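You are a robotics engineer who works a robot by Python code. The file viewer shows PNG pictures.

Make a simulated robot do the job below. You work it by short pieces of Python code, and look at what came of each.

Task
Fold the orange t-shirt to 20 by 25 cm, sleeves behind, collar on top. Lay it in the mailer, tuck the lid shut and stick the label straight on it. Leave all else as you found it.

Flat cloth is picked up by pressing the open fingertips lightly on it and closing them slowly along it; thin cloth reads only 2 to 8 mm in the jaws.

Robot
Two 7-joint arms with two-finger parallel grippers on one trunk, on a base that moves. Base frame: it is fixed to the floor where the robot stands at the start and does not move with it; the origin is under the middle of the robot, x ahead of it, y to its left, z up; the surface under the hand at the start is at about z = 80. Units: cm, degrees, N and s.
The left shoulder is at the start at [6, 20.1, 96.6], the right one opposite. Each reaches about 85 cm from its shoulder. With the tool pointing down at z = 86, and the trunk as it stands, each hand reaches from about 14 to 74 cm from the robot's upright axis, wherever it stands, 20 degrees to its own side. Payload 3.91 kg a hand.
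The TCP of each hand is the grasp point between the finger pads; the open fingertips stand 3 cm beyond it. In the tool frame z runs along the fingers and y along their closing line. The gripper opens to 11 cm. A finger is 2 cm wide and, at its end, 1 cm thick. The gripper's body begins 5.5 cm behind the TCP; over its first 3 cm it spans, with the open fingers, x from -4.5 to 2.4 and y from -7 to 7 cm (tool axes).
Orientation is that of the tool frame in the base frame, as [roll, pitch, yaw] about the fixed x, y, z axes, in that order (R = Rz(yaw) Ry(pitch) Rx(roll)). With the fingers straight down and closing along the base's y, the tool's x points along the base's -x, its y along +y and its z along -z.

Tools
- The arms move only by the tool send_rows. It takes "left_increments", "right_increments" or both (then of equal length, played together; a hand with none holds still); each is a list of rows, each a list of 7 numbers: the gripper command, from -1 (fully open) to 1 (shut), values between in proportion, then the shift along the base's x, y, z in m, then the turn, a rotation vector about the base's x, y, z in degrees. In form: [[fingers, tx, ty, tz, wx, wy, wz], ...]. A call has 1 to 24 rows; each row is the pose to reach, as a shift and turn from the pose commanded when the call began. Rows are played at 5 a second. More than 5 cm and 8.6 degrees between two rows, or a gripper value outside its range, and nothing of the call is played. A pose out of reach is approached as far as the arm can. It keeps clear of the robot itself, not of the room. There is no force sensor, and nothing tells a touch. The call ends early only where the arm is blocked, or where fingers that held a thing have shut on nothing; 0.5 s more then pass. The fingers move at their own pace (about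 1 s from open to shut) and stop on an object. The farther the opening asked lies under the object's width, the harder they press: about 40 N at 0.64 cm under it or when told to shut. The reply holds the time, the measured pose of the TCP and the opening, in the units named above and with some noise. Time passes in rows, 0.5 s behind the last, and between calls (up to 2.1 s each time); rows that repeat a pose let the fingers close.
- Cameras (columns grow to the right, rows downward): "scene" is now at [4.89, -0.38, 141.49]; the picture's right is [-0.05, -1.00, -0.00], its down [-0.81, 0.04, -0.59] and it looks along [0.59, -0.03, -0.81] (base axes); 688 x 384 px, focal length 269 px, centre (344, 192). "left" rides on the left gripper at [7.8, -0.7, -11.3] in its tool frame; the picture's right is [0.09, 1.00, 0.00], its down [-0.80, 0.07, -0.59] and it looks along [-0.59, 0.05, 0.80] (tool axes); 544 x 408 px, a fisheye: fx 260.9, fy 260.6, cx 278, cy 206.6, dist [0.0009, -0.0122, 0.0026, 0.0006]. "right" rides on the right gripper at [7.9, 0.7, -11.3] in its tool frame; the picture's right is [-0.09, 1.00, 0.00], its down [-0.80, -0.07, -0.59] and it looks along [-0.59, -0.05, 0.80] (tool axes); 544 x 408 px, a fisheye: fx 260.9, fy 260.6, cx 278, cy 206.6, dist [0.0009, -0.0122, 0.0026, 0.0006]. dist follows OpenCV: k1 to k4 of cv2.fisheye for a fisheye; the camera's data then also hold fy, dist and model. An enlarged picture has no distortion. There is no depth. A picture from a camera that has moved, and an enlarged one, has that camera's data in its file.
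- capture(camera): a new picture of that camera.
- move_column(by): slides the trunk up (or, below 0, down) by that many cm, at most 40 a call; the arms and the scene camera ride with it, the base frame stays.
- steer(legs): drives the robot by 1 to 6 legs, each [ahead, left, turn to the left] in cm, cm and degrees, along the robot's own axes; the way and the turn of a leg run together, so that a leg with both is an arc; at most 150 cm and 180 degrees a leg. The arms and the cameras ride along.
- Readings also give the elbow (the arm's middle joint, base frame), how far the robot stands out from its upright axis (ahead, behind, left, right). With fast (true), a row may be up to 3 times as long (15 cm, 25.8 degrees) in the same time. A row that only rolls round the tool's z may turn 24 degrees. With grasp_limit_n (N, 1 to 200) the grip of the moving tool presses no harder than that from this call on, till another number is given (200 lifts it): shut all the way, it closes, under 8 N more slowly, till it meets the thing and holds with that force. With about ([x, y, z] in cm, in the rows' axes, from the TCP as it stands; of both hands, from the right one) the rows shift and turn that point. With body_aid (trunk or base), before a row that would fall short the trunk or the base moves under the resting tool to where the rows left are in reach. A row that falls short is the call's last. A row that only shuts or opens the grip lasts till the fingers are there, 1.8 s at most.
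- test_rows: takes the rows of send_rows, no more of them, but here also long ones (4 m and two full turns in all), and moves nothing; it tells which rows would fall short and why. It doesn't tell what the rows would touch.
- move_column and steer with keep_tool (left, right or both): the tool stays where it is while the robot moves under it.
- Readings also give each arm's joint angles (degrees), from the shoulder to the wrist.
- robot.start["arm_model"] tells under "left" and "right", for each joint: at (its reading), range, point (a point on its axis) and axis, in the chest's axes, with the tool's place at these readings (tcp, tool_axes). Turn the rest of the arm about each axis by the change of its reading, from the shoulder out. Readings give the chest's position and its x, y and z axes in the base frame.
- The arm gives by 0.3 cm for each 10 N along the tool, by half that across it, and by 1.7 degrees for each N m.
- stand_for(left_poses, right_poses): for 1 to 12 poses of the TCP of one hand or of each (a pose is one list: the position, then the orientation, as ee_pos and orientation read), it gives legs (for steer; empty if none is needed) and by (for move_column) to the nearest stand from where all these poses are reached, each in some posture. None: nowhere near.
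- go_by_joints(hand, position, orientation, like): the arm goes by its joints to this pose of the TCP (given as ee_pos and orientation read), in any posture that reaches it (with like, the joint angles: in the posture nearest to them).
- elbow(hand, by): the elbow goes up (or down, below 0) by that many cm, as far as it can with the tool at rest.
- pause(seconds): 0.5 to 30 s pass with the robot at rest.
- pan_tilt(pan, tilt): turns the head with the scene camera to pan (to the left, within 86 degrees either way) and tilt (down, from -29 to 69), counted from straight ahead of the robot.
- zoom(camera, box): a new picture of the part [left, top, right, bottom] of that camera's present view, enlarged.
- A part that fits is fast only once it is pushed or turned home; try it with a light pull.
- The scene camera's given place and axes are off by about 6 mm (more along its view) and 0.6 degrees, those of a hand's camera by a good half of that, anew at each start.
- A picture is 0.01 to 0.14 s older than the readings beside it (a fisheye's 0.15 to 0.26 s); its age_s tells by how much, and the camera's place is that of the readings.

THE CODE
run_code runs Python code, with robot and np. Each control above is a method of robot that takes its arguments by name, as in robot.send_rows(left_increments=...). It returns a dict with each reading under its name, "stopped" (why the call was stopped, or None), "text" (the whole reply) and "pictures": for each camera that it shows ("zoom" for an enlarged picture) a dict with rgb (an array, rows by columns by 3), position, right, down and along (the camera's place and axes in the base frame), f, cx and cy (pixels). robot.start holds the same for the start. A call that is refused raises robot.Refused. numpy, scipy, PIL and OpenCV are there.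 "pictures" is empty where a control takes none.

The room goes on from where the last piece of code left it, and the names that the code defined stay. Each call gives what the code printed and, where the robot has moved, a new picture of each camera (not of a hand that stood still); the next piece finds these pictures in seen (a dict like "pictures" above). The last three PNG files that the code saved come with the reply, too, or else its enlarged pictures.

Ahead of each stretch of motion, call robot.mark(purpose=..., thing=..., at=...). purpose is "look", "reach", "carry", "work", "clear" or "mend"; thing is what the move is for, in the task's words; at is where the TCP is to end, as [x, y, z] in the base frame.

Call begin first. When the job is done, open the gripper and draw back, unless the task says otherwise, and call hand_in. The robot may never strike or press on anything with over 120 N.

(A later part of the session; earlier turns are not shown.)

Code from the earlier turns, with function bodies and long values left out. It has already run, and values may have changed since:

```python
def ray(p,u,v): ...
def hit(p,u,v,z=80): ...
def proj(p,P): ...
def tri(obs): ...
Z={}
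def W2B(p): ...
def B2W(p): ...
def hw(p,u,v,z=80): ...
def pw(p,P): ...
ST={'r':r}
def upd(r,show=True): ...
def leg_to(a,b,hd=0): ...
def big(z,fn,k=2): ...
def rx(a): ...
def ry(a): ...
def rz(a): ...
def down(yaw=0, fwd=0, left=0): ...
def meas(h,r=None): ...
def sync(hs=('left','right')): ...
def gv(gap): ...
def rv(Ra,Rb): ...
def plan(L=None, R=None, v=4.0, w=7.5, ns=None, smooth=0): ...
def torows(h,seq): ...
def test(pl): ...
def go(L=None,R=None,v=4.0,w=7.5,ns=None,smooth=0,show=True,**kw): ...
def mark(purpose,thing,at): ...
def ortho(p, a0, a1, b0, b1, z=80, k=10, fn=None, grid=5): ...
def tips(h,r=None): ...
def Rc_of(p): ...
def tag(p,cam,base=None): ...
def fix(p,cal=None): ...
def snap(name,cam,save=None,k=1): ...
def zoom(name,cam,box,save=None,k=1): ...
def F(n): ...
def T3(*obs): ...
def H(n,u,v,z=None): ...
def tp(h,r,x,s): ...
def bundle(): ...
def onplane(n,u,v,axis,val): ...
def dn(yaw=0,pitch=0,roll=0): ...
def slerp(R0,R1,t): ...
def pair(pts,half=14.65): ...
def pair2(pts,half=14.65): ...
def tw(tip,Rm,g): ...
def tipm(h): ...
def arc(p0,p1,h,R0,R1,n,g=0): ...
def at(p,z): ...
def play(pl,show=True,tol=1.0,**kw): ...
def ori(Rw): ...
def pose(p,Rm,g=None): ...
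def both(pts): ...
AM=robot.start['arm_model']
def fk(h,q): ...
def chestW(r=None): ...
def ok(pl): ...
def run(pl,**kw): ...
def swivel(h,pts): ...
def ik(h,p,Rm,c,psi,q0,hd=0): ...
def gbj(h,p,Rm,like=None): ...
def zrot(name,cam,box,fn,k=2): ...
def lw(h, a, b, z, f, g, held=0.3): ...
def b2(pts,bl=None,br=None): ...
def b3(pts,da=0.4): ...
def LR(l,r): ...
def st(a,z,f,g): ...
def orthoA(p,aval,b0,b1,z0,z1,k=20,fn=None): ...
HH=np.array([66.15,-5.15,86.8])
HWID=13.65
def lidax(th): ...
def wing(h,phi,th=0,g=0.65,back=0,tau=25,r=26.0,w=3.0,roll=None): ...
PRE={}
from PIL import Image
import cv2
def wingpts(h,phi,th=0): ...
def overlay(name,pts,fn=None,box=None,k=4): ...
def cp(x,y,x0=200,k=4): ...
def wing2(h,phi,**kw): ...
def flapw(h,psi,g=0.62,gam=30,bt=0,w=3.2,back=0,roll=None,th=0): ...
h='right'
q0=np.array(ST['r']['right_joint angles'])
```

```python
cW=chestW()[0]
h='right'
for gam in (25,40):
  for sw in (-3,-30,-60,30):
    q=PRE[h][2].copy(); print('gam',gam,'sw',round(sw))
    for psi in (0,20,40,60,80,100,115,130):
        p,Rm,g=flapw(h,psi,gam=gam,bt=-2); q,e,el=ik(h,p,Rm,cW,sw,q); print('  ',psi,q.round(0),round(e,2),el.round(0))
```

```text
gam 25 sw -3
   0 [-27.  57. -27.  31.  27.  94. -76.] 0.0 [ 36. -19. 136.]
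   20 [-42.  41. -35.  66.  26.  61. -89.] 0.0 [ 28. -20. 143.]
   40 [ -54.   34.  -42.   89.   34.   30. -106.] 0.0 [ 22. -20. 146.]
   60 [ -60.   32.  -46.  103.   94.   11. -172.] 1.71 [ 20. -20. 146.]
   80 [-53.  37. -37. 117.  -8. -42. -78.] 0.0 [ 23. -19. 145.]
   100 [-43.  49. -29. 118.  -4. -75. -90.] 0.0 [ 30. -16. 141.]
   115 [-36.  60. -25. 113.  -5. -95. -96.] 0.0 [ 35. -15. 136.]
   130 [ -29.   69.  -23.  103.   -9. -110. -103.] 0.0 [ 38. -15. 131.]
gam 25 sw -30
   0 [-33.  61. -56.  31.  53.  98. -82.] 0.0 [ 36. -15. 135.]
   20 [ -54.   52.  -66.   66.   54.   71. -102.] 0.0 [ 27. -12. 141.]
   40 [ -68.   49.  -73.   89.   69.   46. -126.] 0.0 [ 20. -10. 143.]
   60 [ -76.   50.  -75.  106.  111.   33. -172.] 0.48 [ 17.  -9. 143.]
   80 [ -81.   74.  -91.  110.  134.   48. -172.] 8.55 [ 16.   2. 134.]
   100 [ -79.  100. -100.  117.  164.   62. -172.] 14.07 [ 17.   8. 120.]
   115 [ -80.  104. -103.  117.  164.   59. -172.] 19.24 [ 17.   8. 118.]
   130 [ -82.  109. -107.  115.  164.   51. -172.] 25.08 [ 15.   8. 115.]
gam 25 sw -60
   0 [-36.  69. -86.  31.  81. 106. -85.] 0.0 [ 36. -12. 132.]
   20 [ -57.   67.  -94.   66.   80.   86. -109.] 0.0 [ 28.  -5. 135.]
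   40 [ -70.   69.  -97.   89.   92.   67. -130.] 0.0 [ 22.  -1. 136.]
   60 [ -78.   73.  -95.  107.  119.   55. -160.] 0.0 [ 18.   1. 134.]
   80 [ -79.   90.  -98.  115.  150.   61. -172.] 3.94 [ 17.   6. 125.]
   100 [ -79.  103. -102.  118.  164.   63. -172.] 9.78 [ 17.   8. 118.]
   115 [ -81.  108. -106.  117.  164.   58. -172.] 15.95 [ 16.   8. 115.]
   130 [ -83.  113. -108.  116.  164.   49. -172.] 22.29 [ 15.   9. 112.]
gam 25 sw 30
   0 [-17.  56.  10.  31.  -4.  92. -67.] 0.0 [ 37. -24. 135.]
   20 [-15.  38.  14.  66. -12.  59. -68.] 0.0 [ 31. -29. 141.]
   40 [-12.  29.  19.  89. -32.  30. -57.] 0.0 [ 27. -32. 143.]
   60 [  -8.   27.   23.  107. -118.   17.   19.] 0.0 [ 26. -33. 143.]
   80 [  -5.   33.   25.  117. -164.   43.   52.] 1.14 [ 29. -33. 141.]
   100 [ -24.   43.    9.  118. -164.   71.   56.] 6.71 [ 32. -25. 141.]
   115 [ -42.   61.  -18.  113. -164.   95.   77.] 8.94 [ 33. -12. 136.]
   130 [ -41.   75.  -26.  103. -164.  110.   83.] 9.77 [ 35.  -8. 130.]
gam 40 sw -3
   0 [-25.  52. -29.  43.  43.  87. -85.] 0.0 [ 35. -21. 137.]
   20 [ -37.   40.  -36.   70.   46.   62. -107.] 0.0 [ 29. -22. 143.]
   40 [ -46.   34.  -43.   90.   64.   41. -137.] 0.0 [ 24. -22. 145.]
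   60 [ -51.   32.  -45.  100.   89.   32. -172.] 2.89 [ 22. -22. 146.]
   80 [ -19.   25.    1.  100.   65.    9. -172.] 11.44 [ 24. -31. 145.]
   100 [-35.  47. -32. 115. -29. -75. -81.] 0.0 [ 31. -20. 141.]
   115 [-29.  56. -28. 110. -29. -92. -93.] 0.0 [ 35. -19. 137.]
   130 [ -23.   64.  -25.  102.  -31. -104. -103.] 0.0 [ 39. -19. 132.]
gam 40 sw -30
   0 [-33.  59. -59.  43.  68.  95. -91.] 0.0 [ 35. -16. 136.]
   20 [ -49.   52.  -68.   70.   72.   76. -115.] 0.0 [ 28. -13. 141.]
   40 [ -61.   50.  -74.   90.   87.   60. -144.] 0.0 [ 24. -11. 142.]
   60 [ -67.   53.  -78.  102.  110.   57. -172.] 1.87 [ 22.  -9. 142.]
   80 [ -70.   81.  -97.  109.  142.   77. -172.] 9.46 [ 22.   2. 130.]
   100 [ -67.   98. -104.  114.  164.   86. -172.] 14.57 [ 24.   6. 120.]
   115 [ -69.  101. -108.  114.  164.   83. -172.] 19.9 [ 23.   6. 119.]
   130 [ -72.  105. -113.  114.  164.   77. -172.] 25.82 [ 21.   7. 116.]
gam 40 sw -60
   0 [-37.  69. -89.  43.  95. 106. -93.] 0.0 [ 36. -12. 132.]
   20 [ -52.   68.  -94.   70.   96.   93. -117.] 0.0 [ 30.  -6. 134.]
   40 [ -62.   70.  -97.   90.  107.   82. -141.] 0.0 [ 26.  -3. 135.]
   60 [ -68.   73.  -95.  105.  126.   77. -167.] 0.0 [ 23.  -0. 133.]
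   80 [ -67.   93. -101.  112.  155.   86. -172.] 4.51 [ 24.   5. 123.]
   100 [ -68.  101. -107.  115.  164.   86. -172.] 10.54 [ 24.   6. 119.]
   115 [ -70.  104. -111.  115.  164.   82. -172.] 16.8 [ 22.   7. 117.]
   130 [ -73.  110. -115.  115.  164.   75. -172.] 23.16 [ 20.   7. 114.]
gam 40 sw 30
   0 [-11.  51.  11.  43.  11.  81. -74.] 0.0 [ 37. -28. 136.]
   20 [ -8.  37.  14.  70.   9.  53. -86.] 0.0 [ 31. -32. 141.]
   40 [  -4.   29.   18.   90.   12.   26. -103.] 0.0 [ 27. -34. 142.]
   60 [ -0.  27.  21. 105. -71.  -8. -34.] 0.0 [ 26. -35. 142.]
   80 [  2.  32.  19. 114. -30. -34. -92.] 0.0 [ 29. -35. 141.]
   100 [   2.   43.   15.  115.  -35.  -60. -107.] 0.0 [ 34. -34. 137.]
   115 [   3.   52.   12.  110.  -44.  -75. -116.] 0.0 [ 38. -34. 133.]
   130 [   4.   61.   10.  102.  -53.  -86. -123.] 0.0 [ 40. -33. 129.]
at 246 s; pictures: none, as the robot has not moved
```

```python
h='right'
for gam,bt in ((0,0),(-10,0),(-20,0),(-10,-6),(-20,4),(-30,6)):
  for sw in (0,30):
    q=np.array([-10,50,10,40,-30,90,-60.]); print('gam',gam,'bt',bt,'sw',round(sw))
    for psi in (0,20,40,60,80,100,125):
        p,Rm,g=flapw(h,psi,gam=gam,bt=bt); q,e,el=ik(h,p,Rm,cW,sw,q); print('  ',psi,q.round(0),round(e,2),el.round(0))
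```

```text
gam 0 bt 0 sw 0
   0 [-28.  71. -20.   2.   0. 115. -70.] 0.47 [ 39. -15. 130.]
   20 [-44.  46. -26.  57.  -8.  71. -65.] 0.0 [ 28. -18. 142.]
   40 [-55.  36. -31.  83. -27.  41. -47.] 0.0 [ 22. -19. 145.]
   60 [-60.  34. -31. 102. -84.  27.  11.] 0.0 [ 20. -19. 146.]
   80 [ -57.   40.  -26.  113. -132.   48.   60.] 0.0 [ 23. -17. 145.]
   100 [ -49.   53.  -21.  115. -145.   79.   76.] 0.0 [ 29. -13. 140.]
   125 [ -38.   72.  -18.  102. -154.  109.   80.] 0.0 [ 36. -10. 131.]
gam 0 bt 0 sw 30
   0 [-27.  71.  10.   2. -30. 115. -70.] 0.47 [ 39. -15. 130.]
   20 [-25.  44.  14.  57. -38.  77. -51.] 0.0 [ 32. -24. 140.]
   40 [-22.  34.  20.  83. -62.  56. -28.] 0.0 [ 29. -28. 143.]
   60 [ -19.   33.   24.  102. -101.   51.    9.] 0.0 [ 28. -29. 143.]
   80 [ -19.   39.   22.  113. -135.   67.   39.] 0.0 [ 31. -28. 141.]
   100 [ -18.   52.   16.  115. -158.   91.   52.] 0.0 [ 36. -24. 136.]
   125 [ -27.   70.   -1.  102. -164.  114.   66.] 3.0 [ 39. -16. 130.]
gam -10 bt 0 sw 0
   0 [-31.  71. -19.   5. -10. 115. -71.] 1.53 [ 38. -13. 130.]
   20 [-44.  50. -23.  51. -18.  78. -59.] 0.0 [ 29. -15. 141.]
   40 [-55.  40. -27.  78. -38.  52. -37.] 0.0 [ 24. -17. 144.]
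   60 [-59.  38. -26.  97. -78.  41.   7.] 0.0 [ 22. -17. 145.]
   80 [ -57.   44.  -22.  107. -115.   56.   49.] 0.0 [ 24. -15. 144.]
   100 [ -52.   56.  -18.  109. -131.   81.   70.] 0.0 [ 28. -11. 139.]
   125 [ -42.   74.  -17.   97. -140.  108.   80.] 0.0 [ 35.  -8. 130.]
gam -10 bt 0 sw 30
   0 [-30.  71.  11.   6. -39. 115. -69.] 1.56 [ 39. -14. 130.]
   20 [-28.  49.  15.  51. -47.  86. -48.] 0.0 [ 33. -21. 139.]
   40 [-26.  39.  19.  78. -68.  68. -23.] 0.0 [ 30. -25. 142.]
   60 [-24.  38.  23.  97. -98.  65.   8.] 0.0 [ 30. -26. 142.]
   80 [ -24.   44.   21.  107. -126.   77.   35.] 0.0 [ 32. -24. 140.]
   100 [ -23.   56.   16.  109. -147.   97.   51.] 0.0 [ 37. -21. 136.]
   125 [ -23.   71.    8.   96. -164.  115.   60.] 1.46 [ 40. -17. 129.]
gam -20 bt 0 sw 0
   0 [-34.  72. -19.   8. -20. 115. -71.] 2.56 [ 37. -12. 130.]
   20 [-45.  56. -21.  44. -27.  87. -55.] 0.0 [ 31. -13. 139.]
   40 [-54.  46. -23.  72. -45.  63. -31.] 0.0 [ 25. -15. 143.]
   60 [-58.  44. -22.  90. -74.  55.   5.] 0.0 [ 23. -15. 144.]
   80 [ -58.   49.  -19.  100. -102.   64.   40.] 0.0 [ 25. -12. 142.]
   100 [ -53.   60.  -17.  101. -118.   83.   63.] 0.0 [ 28.  -9. 138.]
   125 [ -45.   76.  -16.   90. -128.  108.   78.] 0.0 [ 34.  -6. 130.]
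gam -20 bt 0 sw 30
   0 [-32.  71.  11.  10. -48. 115. -69.] 2.68 [ 38. -13. 130.]
   20 [-32.  55.  15.  44. -55.  94. -47.] 0.0 [ 35. -18. 137.]
   40 [-30.  45.  19.  72. -72.  79. -21.] 0.0 [ 32. -22. 141.]
   60 [-29.  44.  22.  90. -96.  77.   7.] 0.0 [ 31. -23. 141.]
   80 [ -28.   49.   21.  100. -118.   86.   32.] 0.0 [ 33. -21. 139.]
   100 [ -27.   60.   17.  101. -137.  103.   49.] 0.0 [ 37. -18. 135.]
   125 [ -29.   73.    5.   89. -149.  115.   63.] 2.18 [ 39. -14. 129.]
gam -10 bt -6 sw 0
   0 [-35.  75. -18.   2. -10. 115. -66.] 3.49 [ 38. -11. 129.]
   20 [-45.  58. -20.  38. -19.  85. -56.] 0.0 [ 31. -12. 138.]
   40 [-55.  47. -22.  69. -38.  58. -34.] 0.0 [ 25. -14. 143.]
   60 [-60.  45. -21.  88. -73.  48.   5.] 0.0 [ 23. -14. 144.]
   80 [ -59.   50.  -18.   98. -107.   58.   42.] 0.0 [ 24. -12. 142.]
   100 [ -55.   61.  -16.  100. -124.   80.   63.] 0.0 [ 28.  -8. 138.]
   125 [ -47.   78.  -15.   88. -136.  106.   74.] 0.0 [ 34.  -5. 129.]
gam -10 bt -6 sw 30
   0 [-35.  75.  12.   2. -40. 115. -65.] 3.49 [ 38. -11. 129.]
   20 [-34.  58.  15.  38. -48.  91. -47.] 0.0 [ 35. -16. 137.]
   40 [-33.  47.  19.  69. -68.  72. -22.] 0.0 [ 32. -21. 140.]
   60 [-31.  45.  22.  88. -96.  69.   7.] 0.0 [ 31. -22. 141.]
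   80 [ -31.   51.   21.   98. -122.   80.   32.] 0.0 [ 33. -20. 139.]
   100 [ -30.   62.   17.  100. -142.   97.   47.] 0.0 [ 37. -17. 134.]
   125 [ -27.   77.   11.   88. -163.  115.   54.] 0.55 [ 40. -14. 126.]
gam -20 bt 4 sw 0
   0 [-32.  70. -20.  10. -21. 115. -75.] 1.29 [ 38. -13. 131.]
   20 [-44.  51. -23.  51. -27.  82. -57.] 0.0 [ 30. -15. 140.]
   40 [-53.  41. -26.  78. -45.  59. -33.] 0.0 [ 24. -17. 144.]
   60 [-58.  40. -26.  96. -77.  51.   6.] 0.0 [ 22. -17. 145.]
   80 [ -56.   45.  -22.  106. -107.   62.   44.] 0.0 [ 24. -15. 143.]
   100 [ -51.   57.  -19.  107. -122.   83.   68.] 0.0 [ 29. -11. 139.]
   125 [ -41.   73.  -17.   96. -131.  109.   82.] 0.0 [ 35.  -8. 131.]
gam -20 bt 4 sw 30
   0 [-29.  68.  11.  13. -48. 115. -71.] 1.47 [ 38. -15. 131.]
   20 [-28.  50.  15.  51. -55.  91. -47.] 0.0 [ 34. -21. 139.]
   40 [-26.  40.  19.  78. -72.  76. -22.] 0.0 [ 31. -25. 142.]
   60 [-24.  39.  22.  96. -97.  74.   8.] 0.0 [ 30. -26. 142.]
   80 [ -24.   45.   21.  106. -121.   84.   34.] 0.0 [ 33. -24. 140.]
   100 [ -23.   56.   16.  107. -140.  102.   51.] 0.0 [ 37. -21. 136.]
   125 [ -25.   70.    4.   95. -151.  115.   67.] 2.49 [ 40. -16. 130.]
gam -30 bt 6 sw 0
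   0 [-33.  71. -19.  13. -30. 115. -77.] 1.4 [ 38. -13. 131.]
   20 [-43.  54. -22.  49. -36.  88. -55.] 0.0 [ 31. -14. 139.]
   40 [-52.  45. -24.  74. -51.  68. -29.] 0.0 [ 26. -16. 143.]
   60 [-56.  43. -24.  91. -75.  61.   5.] 0.0 [ 24. -15. 144.]
   80 [-55.  48. -21. 101. -98.  69.  39.] 0.0 [ 25. -13. 142.]
   100 [ -50.   58.  -18.  102. -112.   86.   63.] 0.0 [ 29. -10. 138.]
   125 [ -42.   74.  -17.   91. -121.  108.   82.] 0.0 [ 35.  -8. 131.]
gam -30 bt 6 sw 30
   0 [-29.  68.  11.  18. -57. 115. -72.] 1.82 [ 38. -15. 131.]
   20 [-29.  53.  15.  49. -62.  98. -46.] 0.0 [ 35. -20. 138.]
   40 [-27.  44.  18.  74. -76.  85. -20.] 0.0 [ 32. -23. 141.]
   60 [-26.  43.  21.  91. -96.  83.   7.] 0.0 [ 32. -24. 141.]
   80 [ -25.   48.   20.  101. -116.   92.   32.] 0.0 [ 34. -23. 139.]
   100 [ -24.   58.   16.  102. -132.  106.   51.] 0.0 [ 37. -20. 135.]
   125 [ -28.   70.    2.   91. -138.  115.   71.] 2.78 [ 39. -15. 130.]
at 246 s; pictures: none, as the robot has not moved
```

```python
BX={'o':np.array([65.85,-5.3,86.8]),'yaw':1.0}
def bxp(v): return BX['o']+rz(BX['yaw'])@np.array(v,float)
def bxr(Rm): return rz(BX['yaw'])@Rm
def sg(h): return 1. if h=='left' else -1.
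def flapw(h,psi,g=0.62,gam=30,bt=0,w=2.0,back=0,roll=None,th=0):
    er,n=lidax(th); eb=np.array([0,sg(h),0]); p=np.radians(psi); t=np.radians(gam)
    ef=np.cos(p)*er+np.sin(p)*n
    tip=29.75*er+bt*eb+w*ef
    if roll is not None: p=np.radians(roll); ef=np.cos(p)*er+np.sin(p)*n
    z=-np.cos(t)*ef-np.sin(t)*eb; x=np.cos(t)*eb-np.sin(t)*ef
    return tw(bxp(tip-back*z),bxr(np.stack([x,np.cross(z,x),z],1)),g)
def sideR(h,tau=35,fw=0):
    eb=np.array([0,sg(h),0]); t=np.radians(tau); ez=np.array([0,0,1.])
    z=-np.cos(t)*ez-np.sin(t)*eb; x=np.cos(t)*eb-np.sin(t)*ez
    return ry(-fw)@np.stack([x,np.cross(z,x),z],1)
def pushw(h,phi,th,r=23,w=3.7,out=0,tau=35,fw=0,g=0,up=0):
    er,n=lidax(th); eb=np.array([0,sg(h),0]); p=np.radians(phi)
    C=HWID*eb+r*er+w*(np.cos(p)*eb+np.sin(p)*n)+(0.15+out)*eb+np.array([0,0,up])
    Rm=sideR(h,tau,fw)
    return tw(bxp(C+0.85*Rm[:,0]),bxr(Rm),g)
print('fw test',sideR('left',0,20)[:,2])
print('shoulder',fk('left',np.zeros(7))[2][0])
for ba,cz in ((5,114),(5,104),(0,104),(0,98)):
    c=np.array([ba,-5.0,cz]); print('stand',ba,cz)
    for sw in (10,30):
        q=PRE['left'][2].copy(); out=[]
        for th in (0,20,40,60,73):
            p,Rm,g=pushw('left',100,th); q,e,el=ik('left',p,Rm,c,sw,q); print('   sw',sw,th,q.round(0),round(e,2),el.round(0))
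    p,Rm,g=tw([67.5,-2,84.5],sideR('left',25,15),0); q,e,el=ik('left',p,Rm,c,20,q); print('   back',q.round(0),round(e,2),el.round(0))
    for gam in (0,15):
        p,Rm,g=tw([39.5,-4,91],sideR('right',gam,17),6.5); q,e,el=ik('right',p,Rm,c,20,PRE['right'][2]); print('   flap',gam,q.round(0),round(e,2),el.round(0))
```

```text
fw test [ 0.34  0.   -0.94]
shoulder [  5.88  14.64 -15.09]
stand 5 114
   sw 10 0 [  -8.   40.  -16.   70.   26.   74. -102.] 0.0 [ 32.  21. 139.]
   sw 10 20 [ -12.   31.  -21.   92.   28.   64. -109.] 0.0 [ 28.  22. 143.]
   sw 10 40 [ -12.   28.  -22.  108.   32.   52. -119.] 0.0 [ 26.  23. 143.]
   sw 10 60 [  -4.   32.  -18.  118.   40.   40. -133.] 0.0 [ 29.  24. 141.]
   sw 10 73 [   1.   40.  -15.  120.   48.   34. -146.] 0.0 [ 32.  25. 138.]
   sw 30 0 [  9.  40.  14.  70.   7.  70. -90.] 0.0 [ 32.  27. 137.]
   sw 30 20 [ 16.  30.  18.  92.   7.  59. -93.] 0.0 [ 27.  29. 140.]
   sw 30 40 [ 23.  27.  21. 108.   8.  47. -98.] 0.0 [ 25.  31. 140.]
   sw 30 60 [  26.   33.   19.  118.    8.   33. -106.] 0.0 [ 27.  33. 138.]
   sw 30 73 [  27.   40.   16.  120.   10.   25. -113.] 0.0 [ 30.  33. 135.]
   back [  -4.   67.   -0.   73.   11.   26. -101.] 0.0 [ 42.  17. 127.]
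   flap 0 [-36.  47.   7. 125. -77.  32.  22.] 0.0 [ 31. -19. 141.]
   flap 15 [ -28.   43.    4.  132. -115.   16.   50.] 0.0 [ 31. -23. 141.]
stand 5 104
   sw 10 0 [-12.  37. -19.  58.  26.  87. -94.] 0.0 [ 31.  21. 131.]
   sw 10 20 [ -21.   25.  -27.   82.   27.   77. -100.] 0.0 [ 24.  21. 135.]
   sw 10 40 [ -28.   19.  -36.  102.   28.   67. -107.] 0.0 [ 20.  21. 136.]
   sw 10 60 [ -23.   19.  -33.  115.   31.   54. -118.] 0.0 [ 21.  22. 135.]
   sw 10 73 [ -13.   24.  -25.  120.   35.   46. -126.] 0.0 [ 24.  23. 134.]
   sw 30 0 [  4.  36.  12.  58.   8.  84. -84.] 0.0 [ 31.  26. 129.]
   sw 30 20 [ 10.  24.  17.  82.   9.  73. -86.] 0.0 [ 24.  28. 132.]
   sw 30 40 [ 21.  17.  25. 102.   9.  62. -90.] 0.0 [ 20.  30. 133.]
   sw 30 60 [ 29.  19.  28. 115.   8.  48. -96.] 0.0 [ 20.  31. 132.]
   sw 30 73 [  29.   24.   25.  120.    8.   39. -101.] 0.0 [ 23.  32. 131.]
   back [ -8.  56.   0.  75.   6.  35. -92.] 0.0 [ 39.  18. 123.]
   flap 0 [-37.  31.  11. 122. -50.  43.  -4.] 0.0 [ 25. -25. 135.]
   flap 15 [-30.  24.   8. 129. -47.  23. -14.] 0.0 [ 23. -29. 135.]
stand 0 104
   sw 10 0 [ -7.  48. -15.  38.  26.  95. -90.] 0.0 [ 31.  20. 126.]
   sw 10 20 [-14.  33. -20.  70.  26.  81. -97.] 0.0 [ 24.  21. 132.]
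   sw 10 40 [ -18.   25.  -26.   91.   28.   69. -105.] 0.0 [ 20.  21. 134.]
   sw 10 60 [ -15.   25.  -24.  105.   30.   57. -114.] 0.0 [ 20.  22. 134.]
   sw 10 73 [  -9.   29.  -21.  110.   34.   49. -122.] 0.0 [ 22.  23. 133.]
   sw 30 0 [  1.  48.  10.  38.   7.  93. -83.] 0.0 [ 31.  24. 125.]
   sw 30 20 [  7.  32.  14.  70.   8.  77. -86.] 0.0 [ 24.  27. 130.]
   sw 30 40 [ 14.  25.  19.  91.   8.  65. -90.] 0.0 [ 19.  29. 132.]
   sw 30 60 [ 21.  25.  22. 105.   8.  52. -95.] 0.0 [ 19.  30. 131.]
   sw 30 73 [  23.   29.   20.  110.    8.   43. -100.] 0.0 [ 21.  31. 130.]
   back [ -7.  63.   0.  59.   5.  44. -92.] 0.0 [ 36.  17. 120.]
   flap 0 [-34.  34.   8. 114. -48.  43. -13.] 0.0 [ 21. -25. 134.]
   flap 15 [-28.  28.   5. 121. -39.  24. -28.] 0.0 [ 20. -28. 135.]
stand 0 98
   sw 10 0 [ -7.  52. -14.  20.  28. 107. -82.] 0.0 [ 32.  19. 119.]
   sw 10 20 [-16.  32. -22.  61.  26.  90. -92.] 0.0 [ 23.  20. 127.]
   sw 10 40 [ -24.   23.  -30.   84.   27.   78. -100.] 0.0 [ 18.  21. 129.]
   sw 10 60 [ -24.   21.  -32.  101.   28.   66. -108.] 0.0 [ 17.  21. 129.]
   sw 10 73 [ -18.   23.  -27.  107.   30.   58. -114.] 0.0 [ 18.  22. 129.]
   sw 30 0 [ -3.  52.   8.  20.   9. 106. -79.] 0.0 [ 32.  21. 118.]
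   sw 30 20 [  3.  31.  11.  61.   9.  87. -82.] 0.0 [ 23.  26. 125.]
   sw 30 40 [ 11.  21.  17.  84.   9.  73. -86.] 0.0 [ 18.  28. 127.]
   sw 30 60 [ 20.  19.  23. 101.   9.  61. -91.] 0.0 [ 16.  30. 127.]
   sw 30 73 [ 23.  22.  23. 107.   8.  52. -95.] 0.0 [ 18.  31. 126.]
   back [ -9.  58.   0.  57.   4.  50. -89.] 0.0 [ 34.  17. 116.]
   flap 0 [-36.  27.   9. 110. -40.  52. -21.] 0.0 [ 18. -27. 129.]
   flap 15 [-31.  21.   5. 117. -27.  35. -38.] 0.0 [ 16. -30. 130.]
at 246 s; pictures: none, as the robot has not moved
```

```python
Lp=[wing2('left',78,back=3,g=5.5),wing2('left',48,back=6,g=4),pushw('left',57,0,out=3.2,up=5,g=1.8,tau=38,fw=-5),pushw('left',57,0,out=2.2,g=0,tau=38,fw=-5)]
Rp=[wing2('right',78,back=3,g=5.5),wing2('right',48,back=6,g=4),flapw('right',0,g=3,gam=25,bt=17.5),flapw('right',0,g=2.5,gam=24,bt=11)]
pl=plan(L=Lp,R=Rp)
print(len(pl['left']))
for i in range(0,len(pl['left'])):
    print(i,[ (pl[h][i][0]+3*pl[h][i][1][:,2]).round(1) for h in pl],[round(pl[h][i][2],1) for h in pl])
test(pl)
```

```text
15
0 [array([ 62.7,   8.9, 114.2]), array([ 63. , -19.2, 114.2])] [6.0, 6.0]
1 [array([ 62.1,   9.4, 115.5]), array([ 62.4, -19.7, 115.5])] [5.5, 5.5]
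2 [array([ 62.2,  10.1, 116.2]), array([ 62.4, -20.4, 116.2])] [5.1, 5.1]
3 [array([ 62.2,  10.8, 116.9]), array([ 62.4, -21.1, 116.9])] [4.8, 4.8]
4 [array([ 62.2,  11.5, 117.6]), array([ 62.4, -21.8, 117.6])] [4.4, 4.4]
5 [array([ 62.2,  12.2, 118.2]), array([ 62.4, -22.5, 118.2])] [4.0, 4.0]
6 [array([ 62.3,  12.5, 117.7]), array([ 63. , -22.5, 118.3])] [3.7, 3.9]
7 [array([ 62.3,  12.7, 117.1]), array([ 63.5, -22.5, 118.3])] [3.4, 3.7]
8 [array([ 62.4,  13. , 116.5]), array([ 64.1, -22.5, 118.4])] [3.1, 3.6]
9 [array([ 62.4,  13.3, 115.9]), array([ 64.6, -22.6, 118.4])] [2.7, 3.4]
10 [array([ 62.4,  13.6, 115.4]), array([ 65.1, -22.6, 118.5])] [2.4, 3.3]
11 [array([ 62.4,  14. , 114.8]), array([ 65.6, -22.7, 118.5])] [2.1, 3.1]
12 [array([ 62.4,  14.3, 114.3]), array([ 66.2, -22.8, 118.6])] [1.8, 3.0]
13 [array([ 62.4,  13.8, 111.8]), array([ 66.1, -19.5, 118.5])] [0.9, 2.8]
14 [array([ 62.4,  13.3, 109.3]), array([ 66. , -16.3, 118.5])] [0.0, 2.5]
TEST n 15 : every row is in reach
at 246 s; pictures: scene
```

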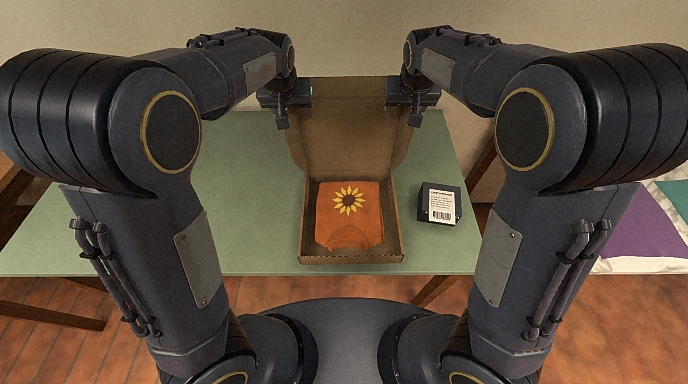

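```python
pl['right']+= [flapw('right',0,g=2.0,gam=23,bt=7),flapw('right',0,g=1.5,gam=22,bt=3),flapw('right',0,g=1.3,gam=22,bt=0.5)]
pl['left']+= [pl['left'][-1]]*3
mark('reach','lid of the mailer (tuck flap)',pl['right'][-1][0])
run(pl)
zoom('fr1','right',[190,60,370,260],'a.png')
```

```text
TEST n 18 : every row is in reach
MSG ["left joints allow a turn about the tool's z of: [80.0, -290.0]", "right joints allow a turn about the tool's z of: [260.0, -100.0]"]
t 250.7 stopped None
  left W [ 62.42  15.25 111.68] ori [-173.8, 37.9, 99.5] gap 0.0 q [3.6, 42.3, -7.5, 62.3, 22.6, 82.6, -100.5] elb [ 33.43  25.21 137.1 ]
  right W [ 65.77  -6.95 121.44] ori [-179.8, 21.9, -84.5] gap 1.19 q [-22.4, 51.9, -10.7, 37.5, 10.2, 90.6, -75.0] elb [ 35.47 -22.59 137.2 ]
  base W [ 4.83 -5.27] hd 0.1 chest z 114.08
  err left [-0.13  0.07  0.05] [-0.06 -0.11  0.29]
  err right [-0.11 -0.02  0.11] [-0.1  -0.19  0.03]
at 251 s; pictures: scene, right, left, a.png
```

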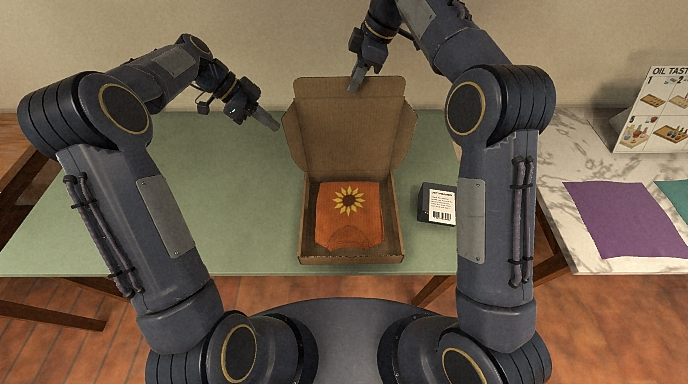

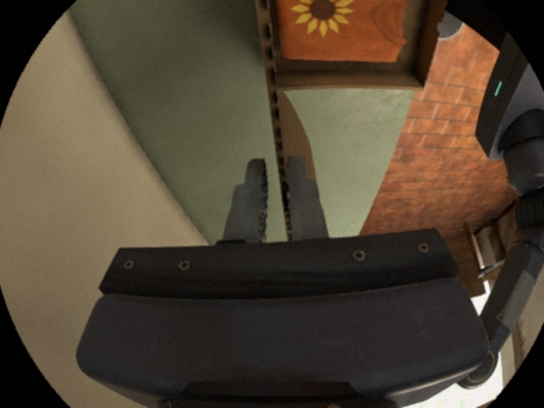

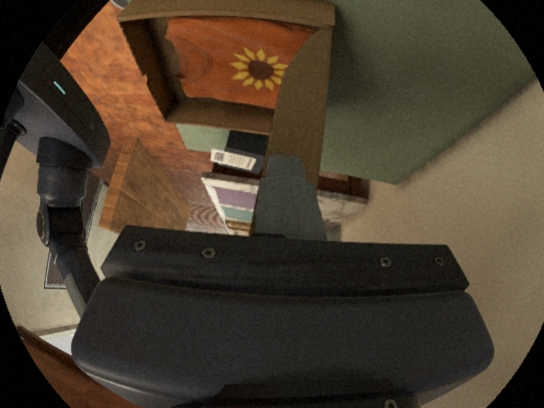

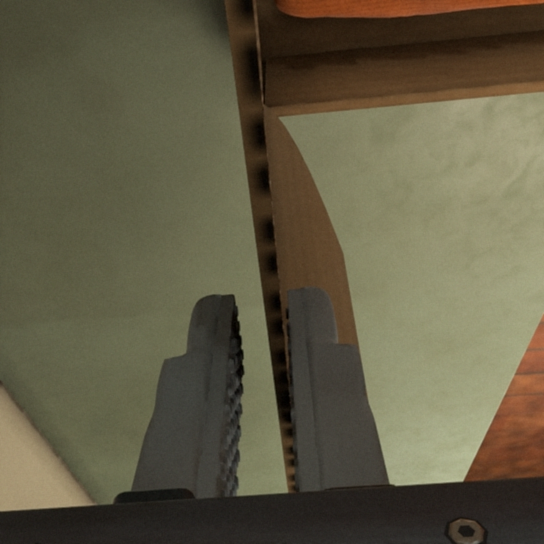

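```python
BX['o']=np.array([65.7,-5.3,86.8])
ro=np.r_[0,3,np.linspace(9,45,7),np.linspace(52.5,126,11)]
gm=np.interp(ro,[0,3,45,126],[22,20.5,-9,-10])
lag=np.interp(ro,[0,10,126],[0,5,5])
pl={'right':[flapw('right',r_-l_,roll=r_,gam=g_,bt=0.5,g=0.62) for r_,l_,g_ in zip(ro,lag,gm)]}
print([round(np.linalg.norm(rv(a[1],b[1])),1) for a,b in zip(pl['right'][:-1],pl['right'][1:])])
mark('work','lid of the mailer (crease the tuck flap)',pl['right'][-1][0])
run(pl)
zoom('fs1','scene',[220,30,480,280],'a.png',2)
```

```text
[np.float64(3.4), np.float64(7.3), np.float64(7.3), np.float64(7.3), np.float64(7.3), np.float64(7.3), np.float64(7.3), np.float64(7.3), np.float64(7.5), np.float64(7.4), np.float64(7.4), np.float64(7.4), np.float64(7.4), np.float64(7.4), np.float64(7.4), np.float64(7.4), np.float64(7.4), np.float64(7.4), np.float64(7.4)]
TEST n 20 : every row is in reach
MSG ["right joints allow a turn about the tool's z of: [100.0, -90.0]"]
t 255.7 stopped None
  left W [ 62.43  15.29 111.68] ori [-173.8, 37.9, 99.5] gap 0.0 q [3.6, 42.3, -7.5, 62.3, 22.6, 82.6, -100.4] elb [ 33.43  25.21 137.1 ]
  right W [ 61.42  -5.34 113.82] ori [-54.8, 5.6, -92.8] gap 0.77 q [-67.3, 90.7, -52.9, 98.5, -112.1, 80.8, 101.6] elb [ 23.81   4.49 124.4 ]
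  base W [ 4.84 -5.27] hd 0.1 chest z 114.07
  err right [-0.17  0.01  0.04] [-0.21  0.41 -0.04]
at 256 s; pictures: scene, right, a.png
```

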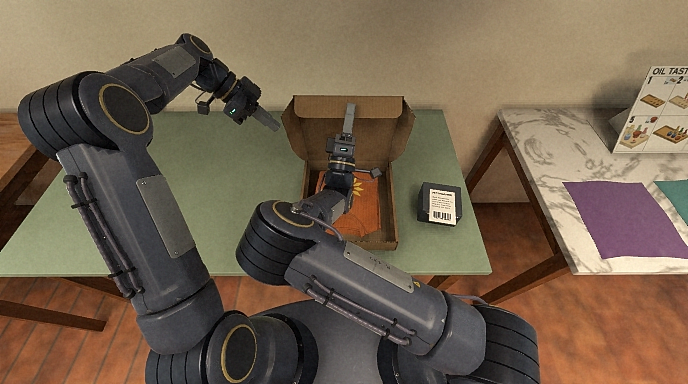

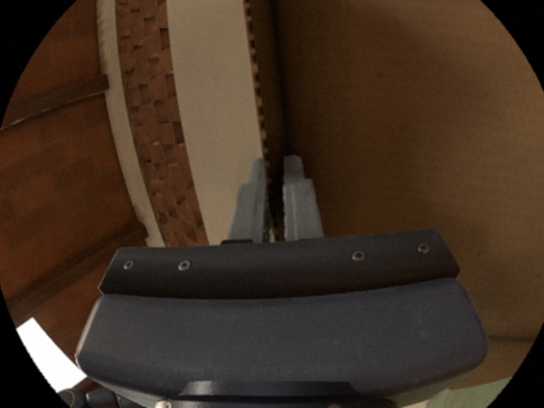

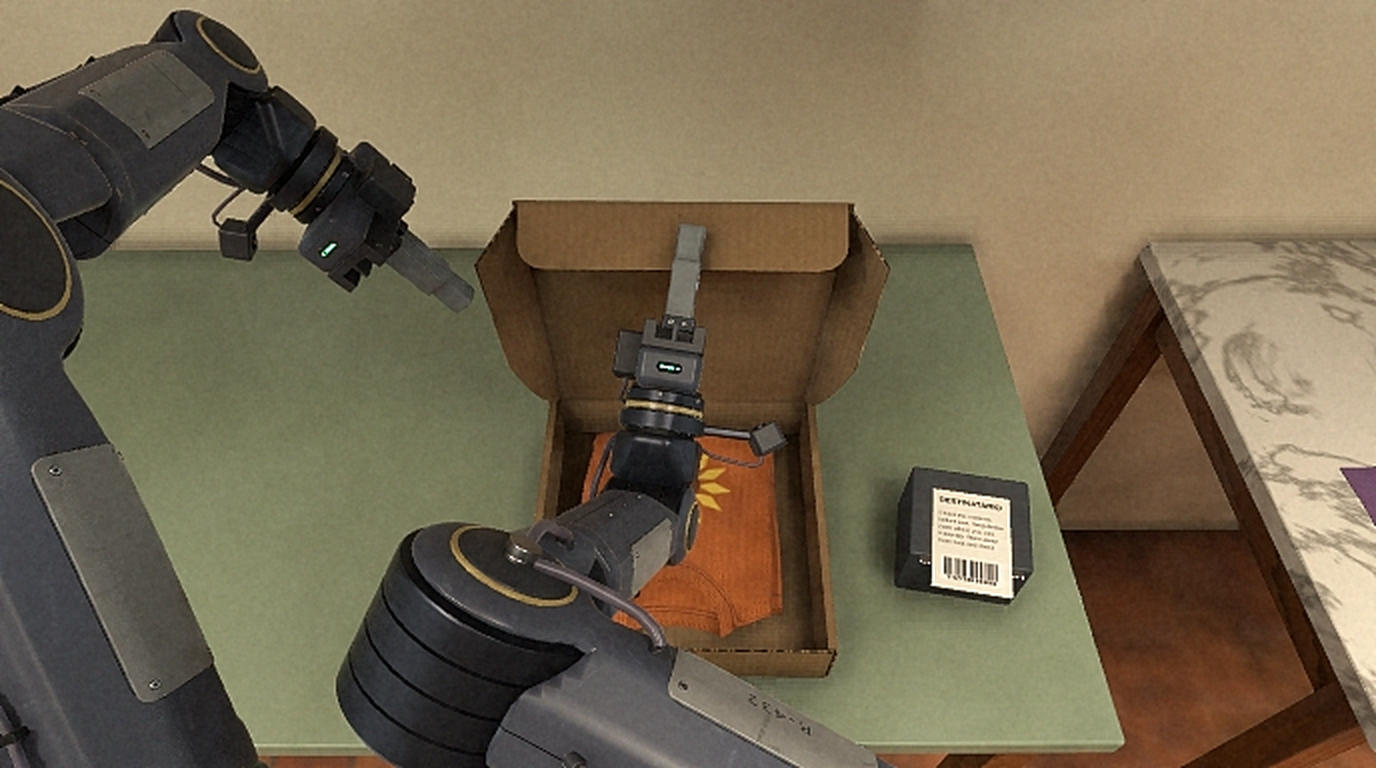

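```python
zoom('bx4','scene',[270,150,470,290]); ortho(F('bx4'),28,76,-45,16,86.7,16,'o1.png')
snap('wl4','left','b.png',2)
for u,v in [(515,201),(853,204)]: print('crease',onplane('fs1',u/2,v/2,2,116.5))
for u,v in [(476,265),(890,268)]: print('wing top',onplane('fs1',u/2,v/2,2,113.0))
print(Z['fs1']['rgb'].shape)
```

```text
crease [ 65.97   8.45 116.5 ]
crease [ 65.42 -18.56 116.5 ]
wing top [ 62.48  11.83 113.  ]
wing top [ 61.95 -21.76 113.  ]
(384, 688, 3)
at 256 s; pictures: o1.png, b.png
```

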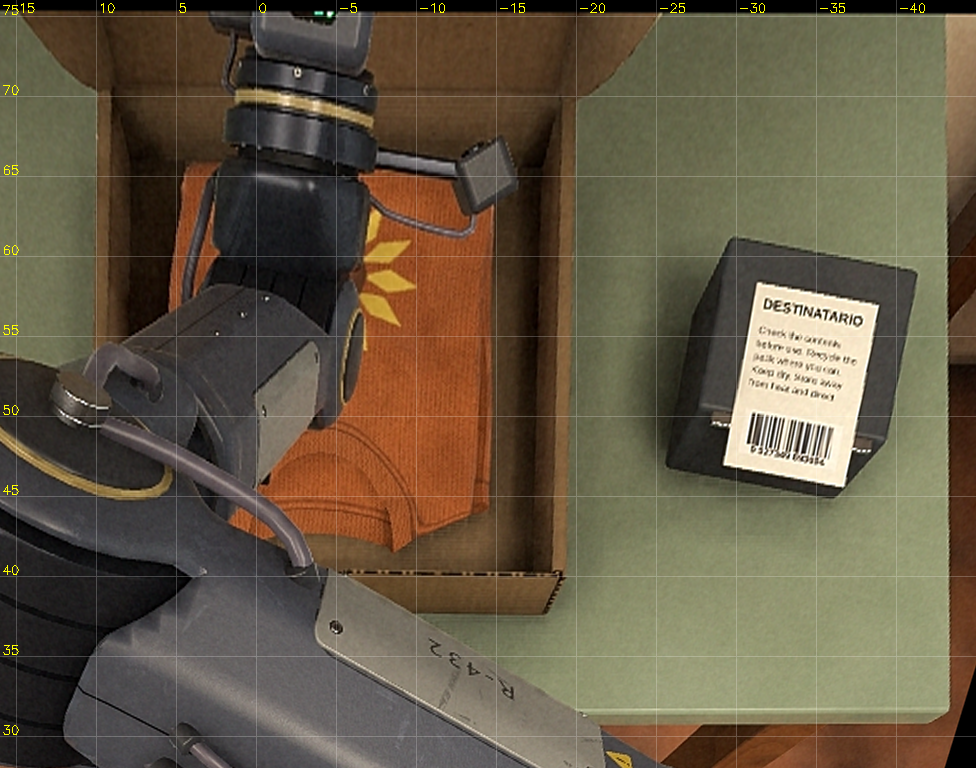

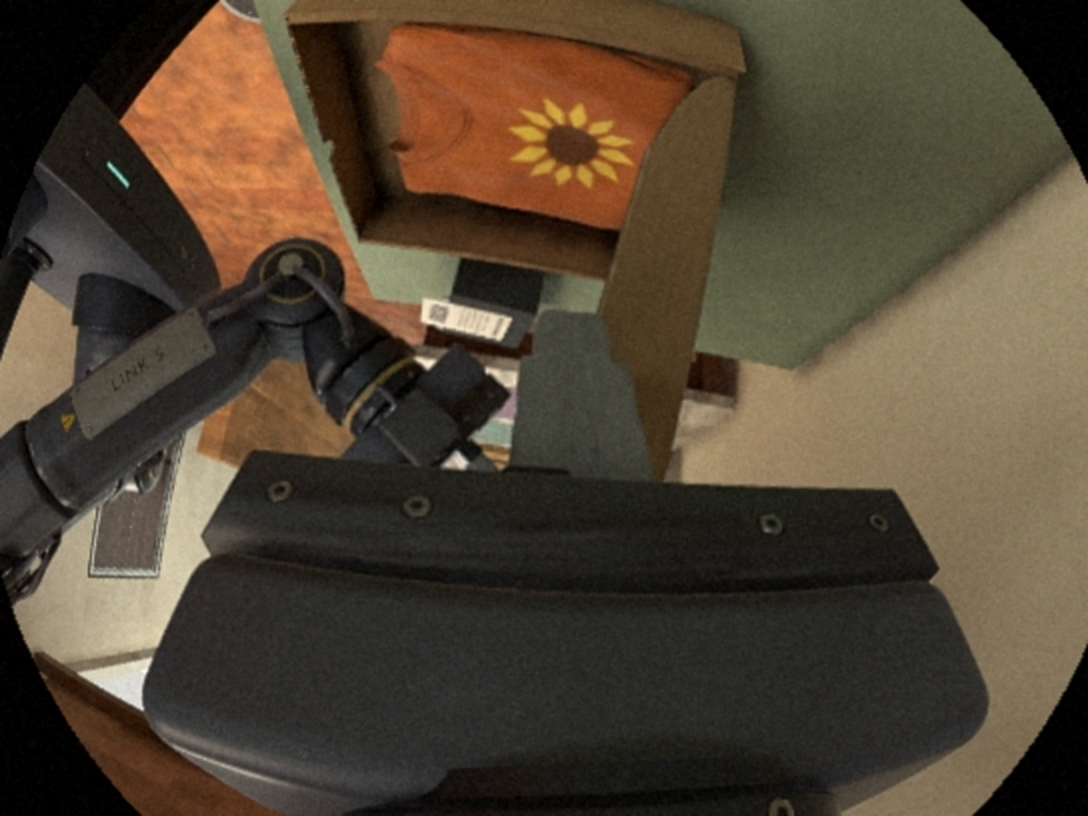

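```python
seq=[(119,0.62,0),(112,1.5,0),(105,2.3,0.3),(98,3,1.2),(91,3,2.6),(84,3,4.2),(77,3,6)]
pl={'right':[flapw('right',r_-3,roll=r_,gam=-10,bt=0.5+0.3*b_,g=g_,back=b_) for r_,g_,b_ in seq]}
mark('clear','lid of the mailer (tuck flap)',pl['right'][-1][0])
run(pl)
zoom('fs2','scene',[220,30,480,280],'a.png',2)
```

```text
TEST n 7 : every row is in reach
MSG ["right joints allow a turn about the tool's z of: [120.0, 0.0]"]
t 257.5 stopped None
  left W [ 62.45  15.27 111.67] ori [-173.8, 37.9, 99.5] gap 0.0 q [3.7, 42.6, -7.5, 62.0, 22.6, 82.7, -100.5] elb [ 33.53  25.2  137.  ]
  right W [ 55.03  -6.23 119.16] ori [-102.9, -2.1, -94.3] gap 2.99 q [-88.9, 49.9, -58.8, 117.0, -105.6, 32.3, 56.0] elb [ 11.41  -8.2  143.4 ]
  base W [ 4.83 -5.27] hd 0.1 chest z 114.07
  err right [-0.12 -0.01  0.06] [0.15 0.07 0.05]
at 257 s; pictures: scene, right, a.png
```

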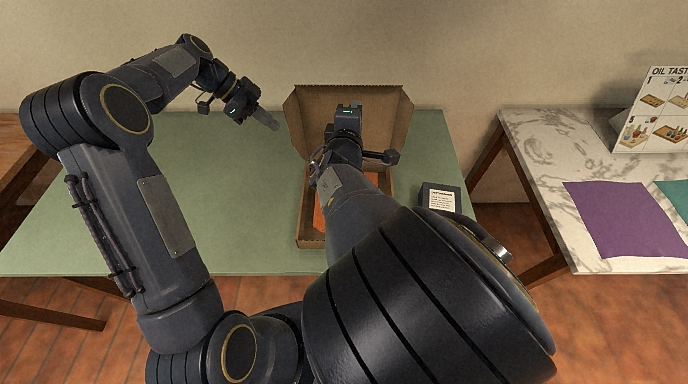

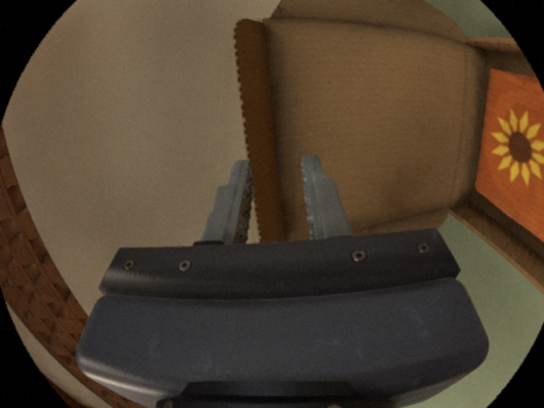

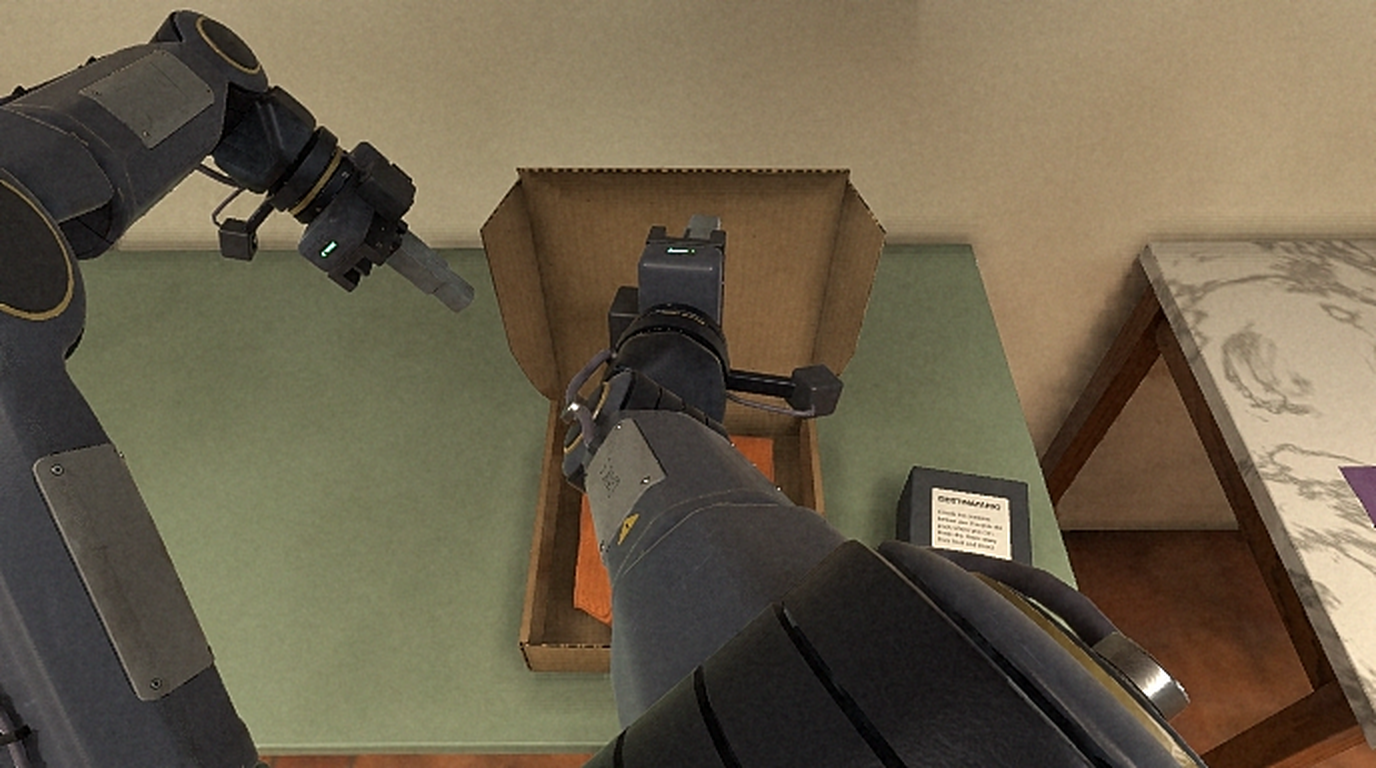

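```python
for u,v in [(516,176),(852,178)]: print('crease',onplane('fs2',u/2,v/2,2,116.2))
for u,v in [(481,231),(886,234)]: print('wing top',onplane('fs2',u/2,v/2,2,113.6))
for u,v in [(511,350),(856,352)]: print('wing low',onplane('fs2',u/2,v/2,2,99.3))
for u,v in [(520,643)]: print('front left',onplane('fs2',u/2,v/2,2,86.7))
for u,v in [(549,400),(818,403)]: print('back',onplane('fs2',u/2,v/2,2,86.7))
BX['o']=np.array([70.0,-5.05,86.8]); BX['yaw']=-1.2
pR=pushw('right',57,0,out=3.2,g=0,tau=38,fw=-5)
qR,e,el=ik('right',pR[0],pR[1],cW,15,np.array([3.7,42.6,-7.5,62,22.6,82.7,-100.5])); print(qR.round(0),e,el)
qR2,e,el=ik('right',pR[0],pR[1],cW,25,np.array([3.7,42.6,-7.5,62,22.6,82.7,-100.5])); print(qR2.round(0),e,el)
print('left swivel',swivel('left',fk('left',np.array(ST['r']['left_joint angles']))[2]))
q0=np.array(ST['r']['right_joint angles'])
for s in np.linspace(0,1,11):
    P,Rq,pts=fk('right',q0+(qR-q0)*s); P=P+cW
    print(round(s,1),'tip',(P+3*Rq[:,2]).round(1),'z',Rq[:,2].round(2),'cam',(P+Rq@[7.9,.7,-11.3]).round(1),'elb',(pts[3]+cW).round(0))
```

```text
crease [ 69.62   8.77 116.2 ]
crease [ 69.15 -19.03 116.2 ]
wing top [ 65.93  11.72 113.6 ]
wing top [ 65.34 -21.84 113.6 ]
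wing low [66.12 11.64 99.3 ]
wing low [ 65.73 -21.98  99.3 ]
front left [40.84 10.14 86.7 ]
back [70.46  9.92 86.7 ]
back [ 69.92 -20.48  86.7 ]
[  6.  52.  -7.  45.  22.  91. -98.] 1.2846623639270168e-13 [ 37.27 -34.88 132.84]
[ 11.  52.   6.  45.  13.  89. -94.] 1.4646431378492363e-10 [ 36.95 -36.88 132.13]
left swivel 15.214405584301668
0.0 tip [ 57.8  -7.  118.7] z [ 0.96 -0.16 -0.22] cam [ 42.6 -12.5 121.4] elb [ 11.  -8. 143.]
0.1 tip [ 61.  -10.6 118.3] z [ 0.91 -0.33 -0.24] cam [ 45.2 -13.4 121.7] elb [ 16.  -9. 143.]
0.2 tip [ 63.1 -14.7 116.6] z [ 0.82 -0.49 -0.31] cam [ 47.5 -14.6 121.7] elb [ 20. -10. 143.]
0.3 tip [ 64.  -18.6 113.8] z [ 0.67 -0.6  -0.43] cam [ 49.7 -16.2 121.4] elb [ 24. -11. 142.]
0.4 tip [ 63.9 -21.8 110.5] z [ 0.48 -0.65 -0.59] cam [ 51.9 -18.1 120.9] elb [ 27. -13. 141.]
0.5 tip [ 63.3 -23.7 107. ] z [ 0.28 -0.61 -0.75] cam [ 54.3 -20.6 120.3] elb [ 31. -16. 140.]
0.6 tip [ 62.6 -24.3 104.2] z [ 0.09 -0.46 -0.88] cam [ 56.8 -23.6 119.5] elb [ 33. -19. 139.]
0.7 tip [ 62.4 -23.9 102.7] z [-0.05 -0.23 -0.97] cam [ 59.3 -27.3 118.4] elb [ 35. -23. 137.]
0.8 tip [ 63.1 -23.2 102.9] z [-0.13  0.06 -0.99] cam [ 61.7 -31.2 117.1] elb [ 37. -27. 136.]
0.9 tip [ 64.6 -23.2 105.1] z [-0.13  0.35 -0.93] cam [ 63.9 -35.4 116. ] elb [ 37. -31. 134.]
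1.0 tip [ 66.4 -24.7 109.3] z [-0.06  0.62 -0.79] cam [ 66.  -39.7 115.7] elb [ 37. -35. 133.]
at 257 s; pictures: none, as the robot has not moved
```

```python
pR=tw([62.0,-27.5,111.5],bxr(sideR('right',38,-5)),3)
qR,e,el=ik('right',pR[0],pR[1],cW,20,np.array([3.7,42.6,-7.5,62,22.6,82.7,-100.5])); print(qR.round(0),e,el)
for s in np.linspace(0,1,11):
    P,Rq,pts=fk('right',q0+(qR-q0)*s); P=P+cW; T=P+3*Rq[:,2]
    print(round(s,1),'tip',T.round(1),'max a of fingers',(T[0]+2.5*abs(Rq[0,1])+abs(Rq[0,0])).round(1),'body',(P-5.5*Rq[:,2]).round(1),'cam',(P+Rq@[7.9,.7,-11.3]).round(1))
```

```text
[ 11.  42.  -1.  56.  17.  89. -99.] 1.4320914789900435e-12 [ 33.06 -37.72 136.27]
0.0 tip [ 57.8  -7.  118.7] max a of fingers 58.5 body [ 49.6  -5.6 120.5] cam [ 42.6 -12.5 121.4]
0.1 tip [ 60.6 -11.1 117.6] max a of fingers 61.6 body [ 52.9  -8.3 119.8] cam [ 45.  -13.9 121.4]
0.2 tip [ 62.3 -15.7 115.5] max a of fingers 63.7 body [ 55.4 -11.6 118.5] cam [ 47.  -15.7 121.2]
0.3 tip [ 62.7 -20.  112.7] max a of fingers 64.6 body [ 57.2 -15.  116.7] cam [ 48.8 -17.7 121. ]
0.4 tip [ 62.1 -23.5 109.5] max a of fingers 64.4 body [ 58.3 -18.1 114.8] cam [ 50.7 -20.2 120.6]
0.5 tip [ 61.  -25.7 106.4] max a of fingers 63.5 body [ 58.9 -20.7 113. ] cam [ 52.6 -23.  120.3]
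0.6 tip [ 59.8 -26.5 104.2] max a of fingers 62.5 body [ 59.3 -22.8 111.8] cam [ 54.7 -26.4 119.7]
0.7 tip [ 59.1 -26.4 103.3] max a of fingers 61.8 body [ 59.9 -24.6 111.6] cam [ 56.6 -30.2 119. ]
0.8 tip [ 59.4 -25.9 104.1] max a of fingers 62.1 body [ 60.7 -26.6 112.5] cam [ 58.4 -34.3 118.1]
0.9 tip [ 60.5 -26.  106.9] max a of fingers 63.2 body [ 61.7 -29.1 114.7] cam [ 60.  -38.4 117.6]
1.0 tip [ 62.  -27.5 111.5] max a of fingers 64.6 body [ 62.5 -32.7 118.2] cam [ 61.5 -42.5 117.9]
at 257 s; pictures: none, as the robot has not moved
```

```python
pR=tw([59.8,-27.0,111.5],bxr(sideR('right',38,-5)),3)
qR,e,el=ik('right',pR[0],pR[1],cW,20,np.array([3.7,42.6,-7.5,62,22.6,82.7,-100.5])); print(qR.round(0),e,el)
mark('reach','lid of the mailer (side wing)',pR[0])
gbj('right',pR[0],pR[1],like=qR)
zoom('fs3','scene',[260,60,440,180],'a.png',2)
zoom('bx5','scene',[270,140,470,280]); ortho(F('bx5'),28,76,-45,16,86.7,16,'o1.png')
snap('wl5','left'); snap('wr5','right')
```

```text
[  11.   38.   -1.   64.   18.   86. -100.] 5.1399345091293767e-14 [ 31.17 -37.87 137.93]
MSG []
t 262.1 stopped None
  left W [ 62.43  15.17 111.7 ] ori [-173.8, 37.9, 99.5] gap 0.0 q [3.7, 42.4, -7.5, 62.3, 22.6, 82.5, -100.6] elb [ 33.53  25.2  137.1 ]
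  right W [ 59.99 -28.87 113.82] ori [173.7, 37.7, -90.5] gap 2.99 q [12.0, 37.0, 1.0, 64.8, 16.4, 85.2, -100.1] elb [ 30.86 -38.18 138.1 ]
  base W [ 4.84 -5.27] hd 0.1 chest z 114.17
at 262 s; pictures: scene, right, a.png, o1.png
```

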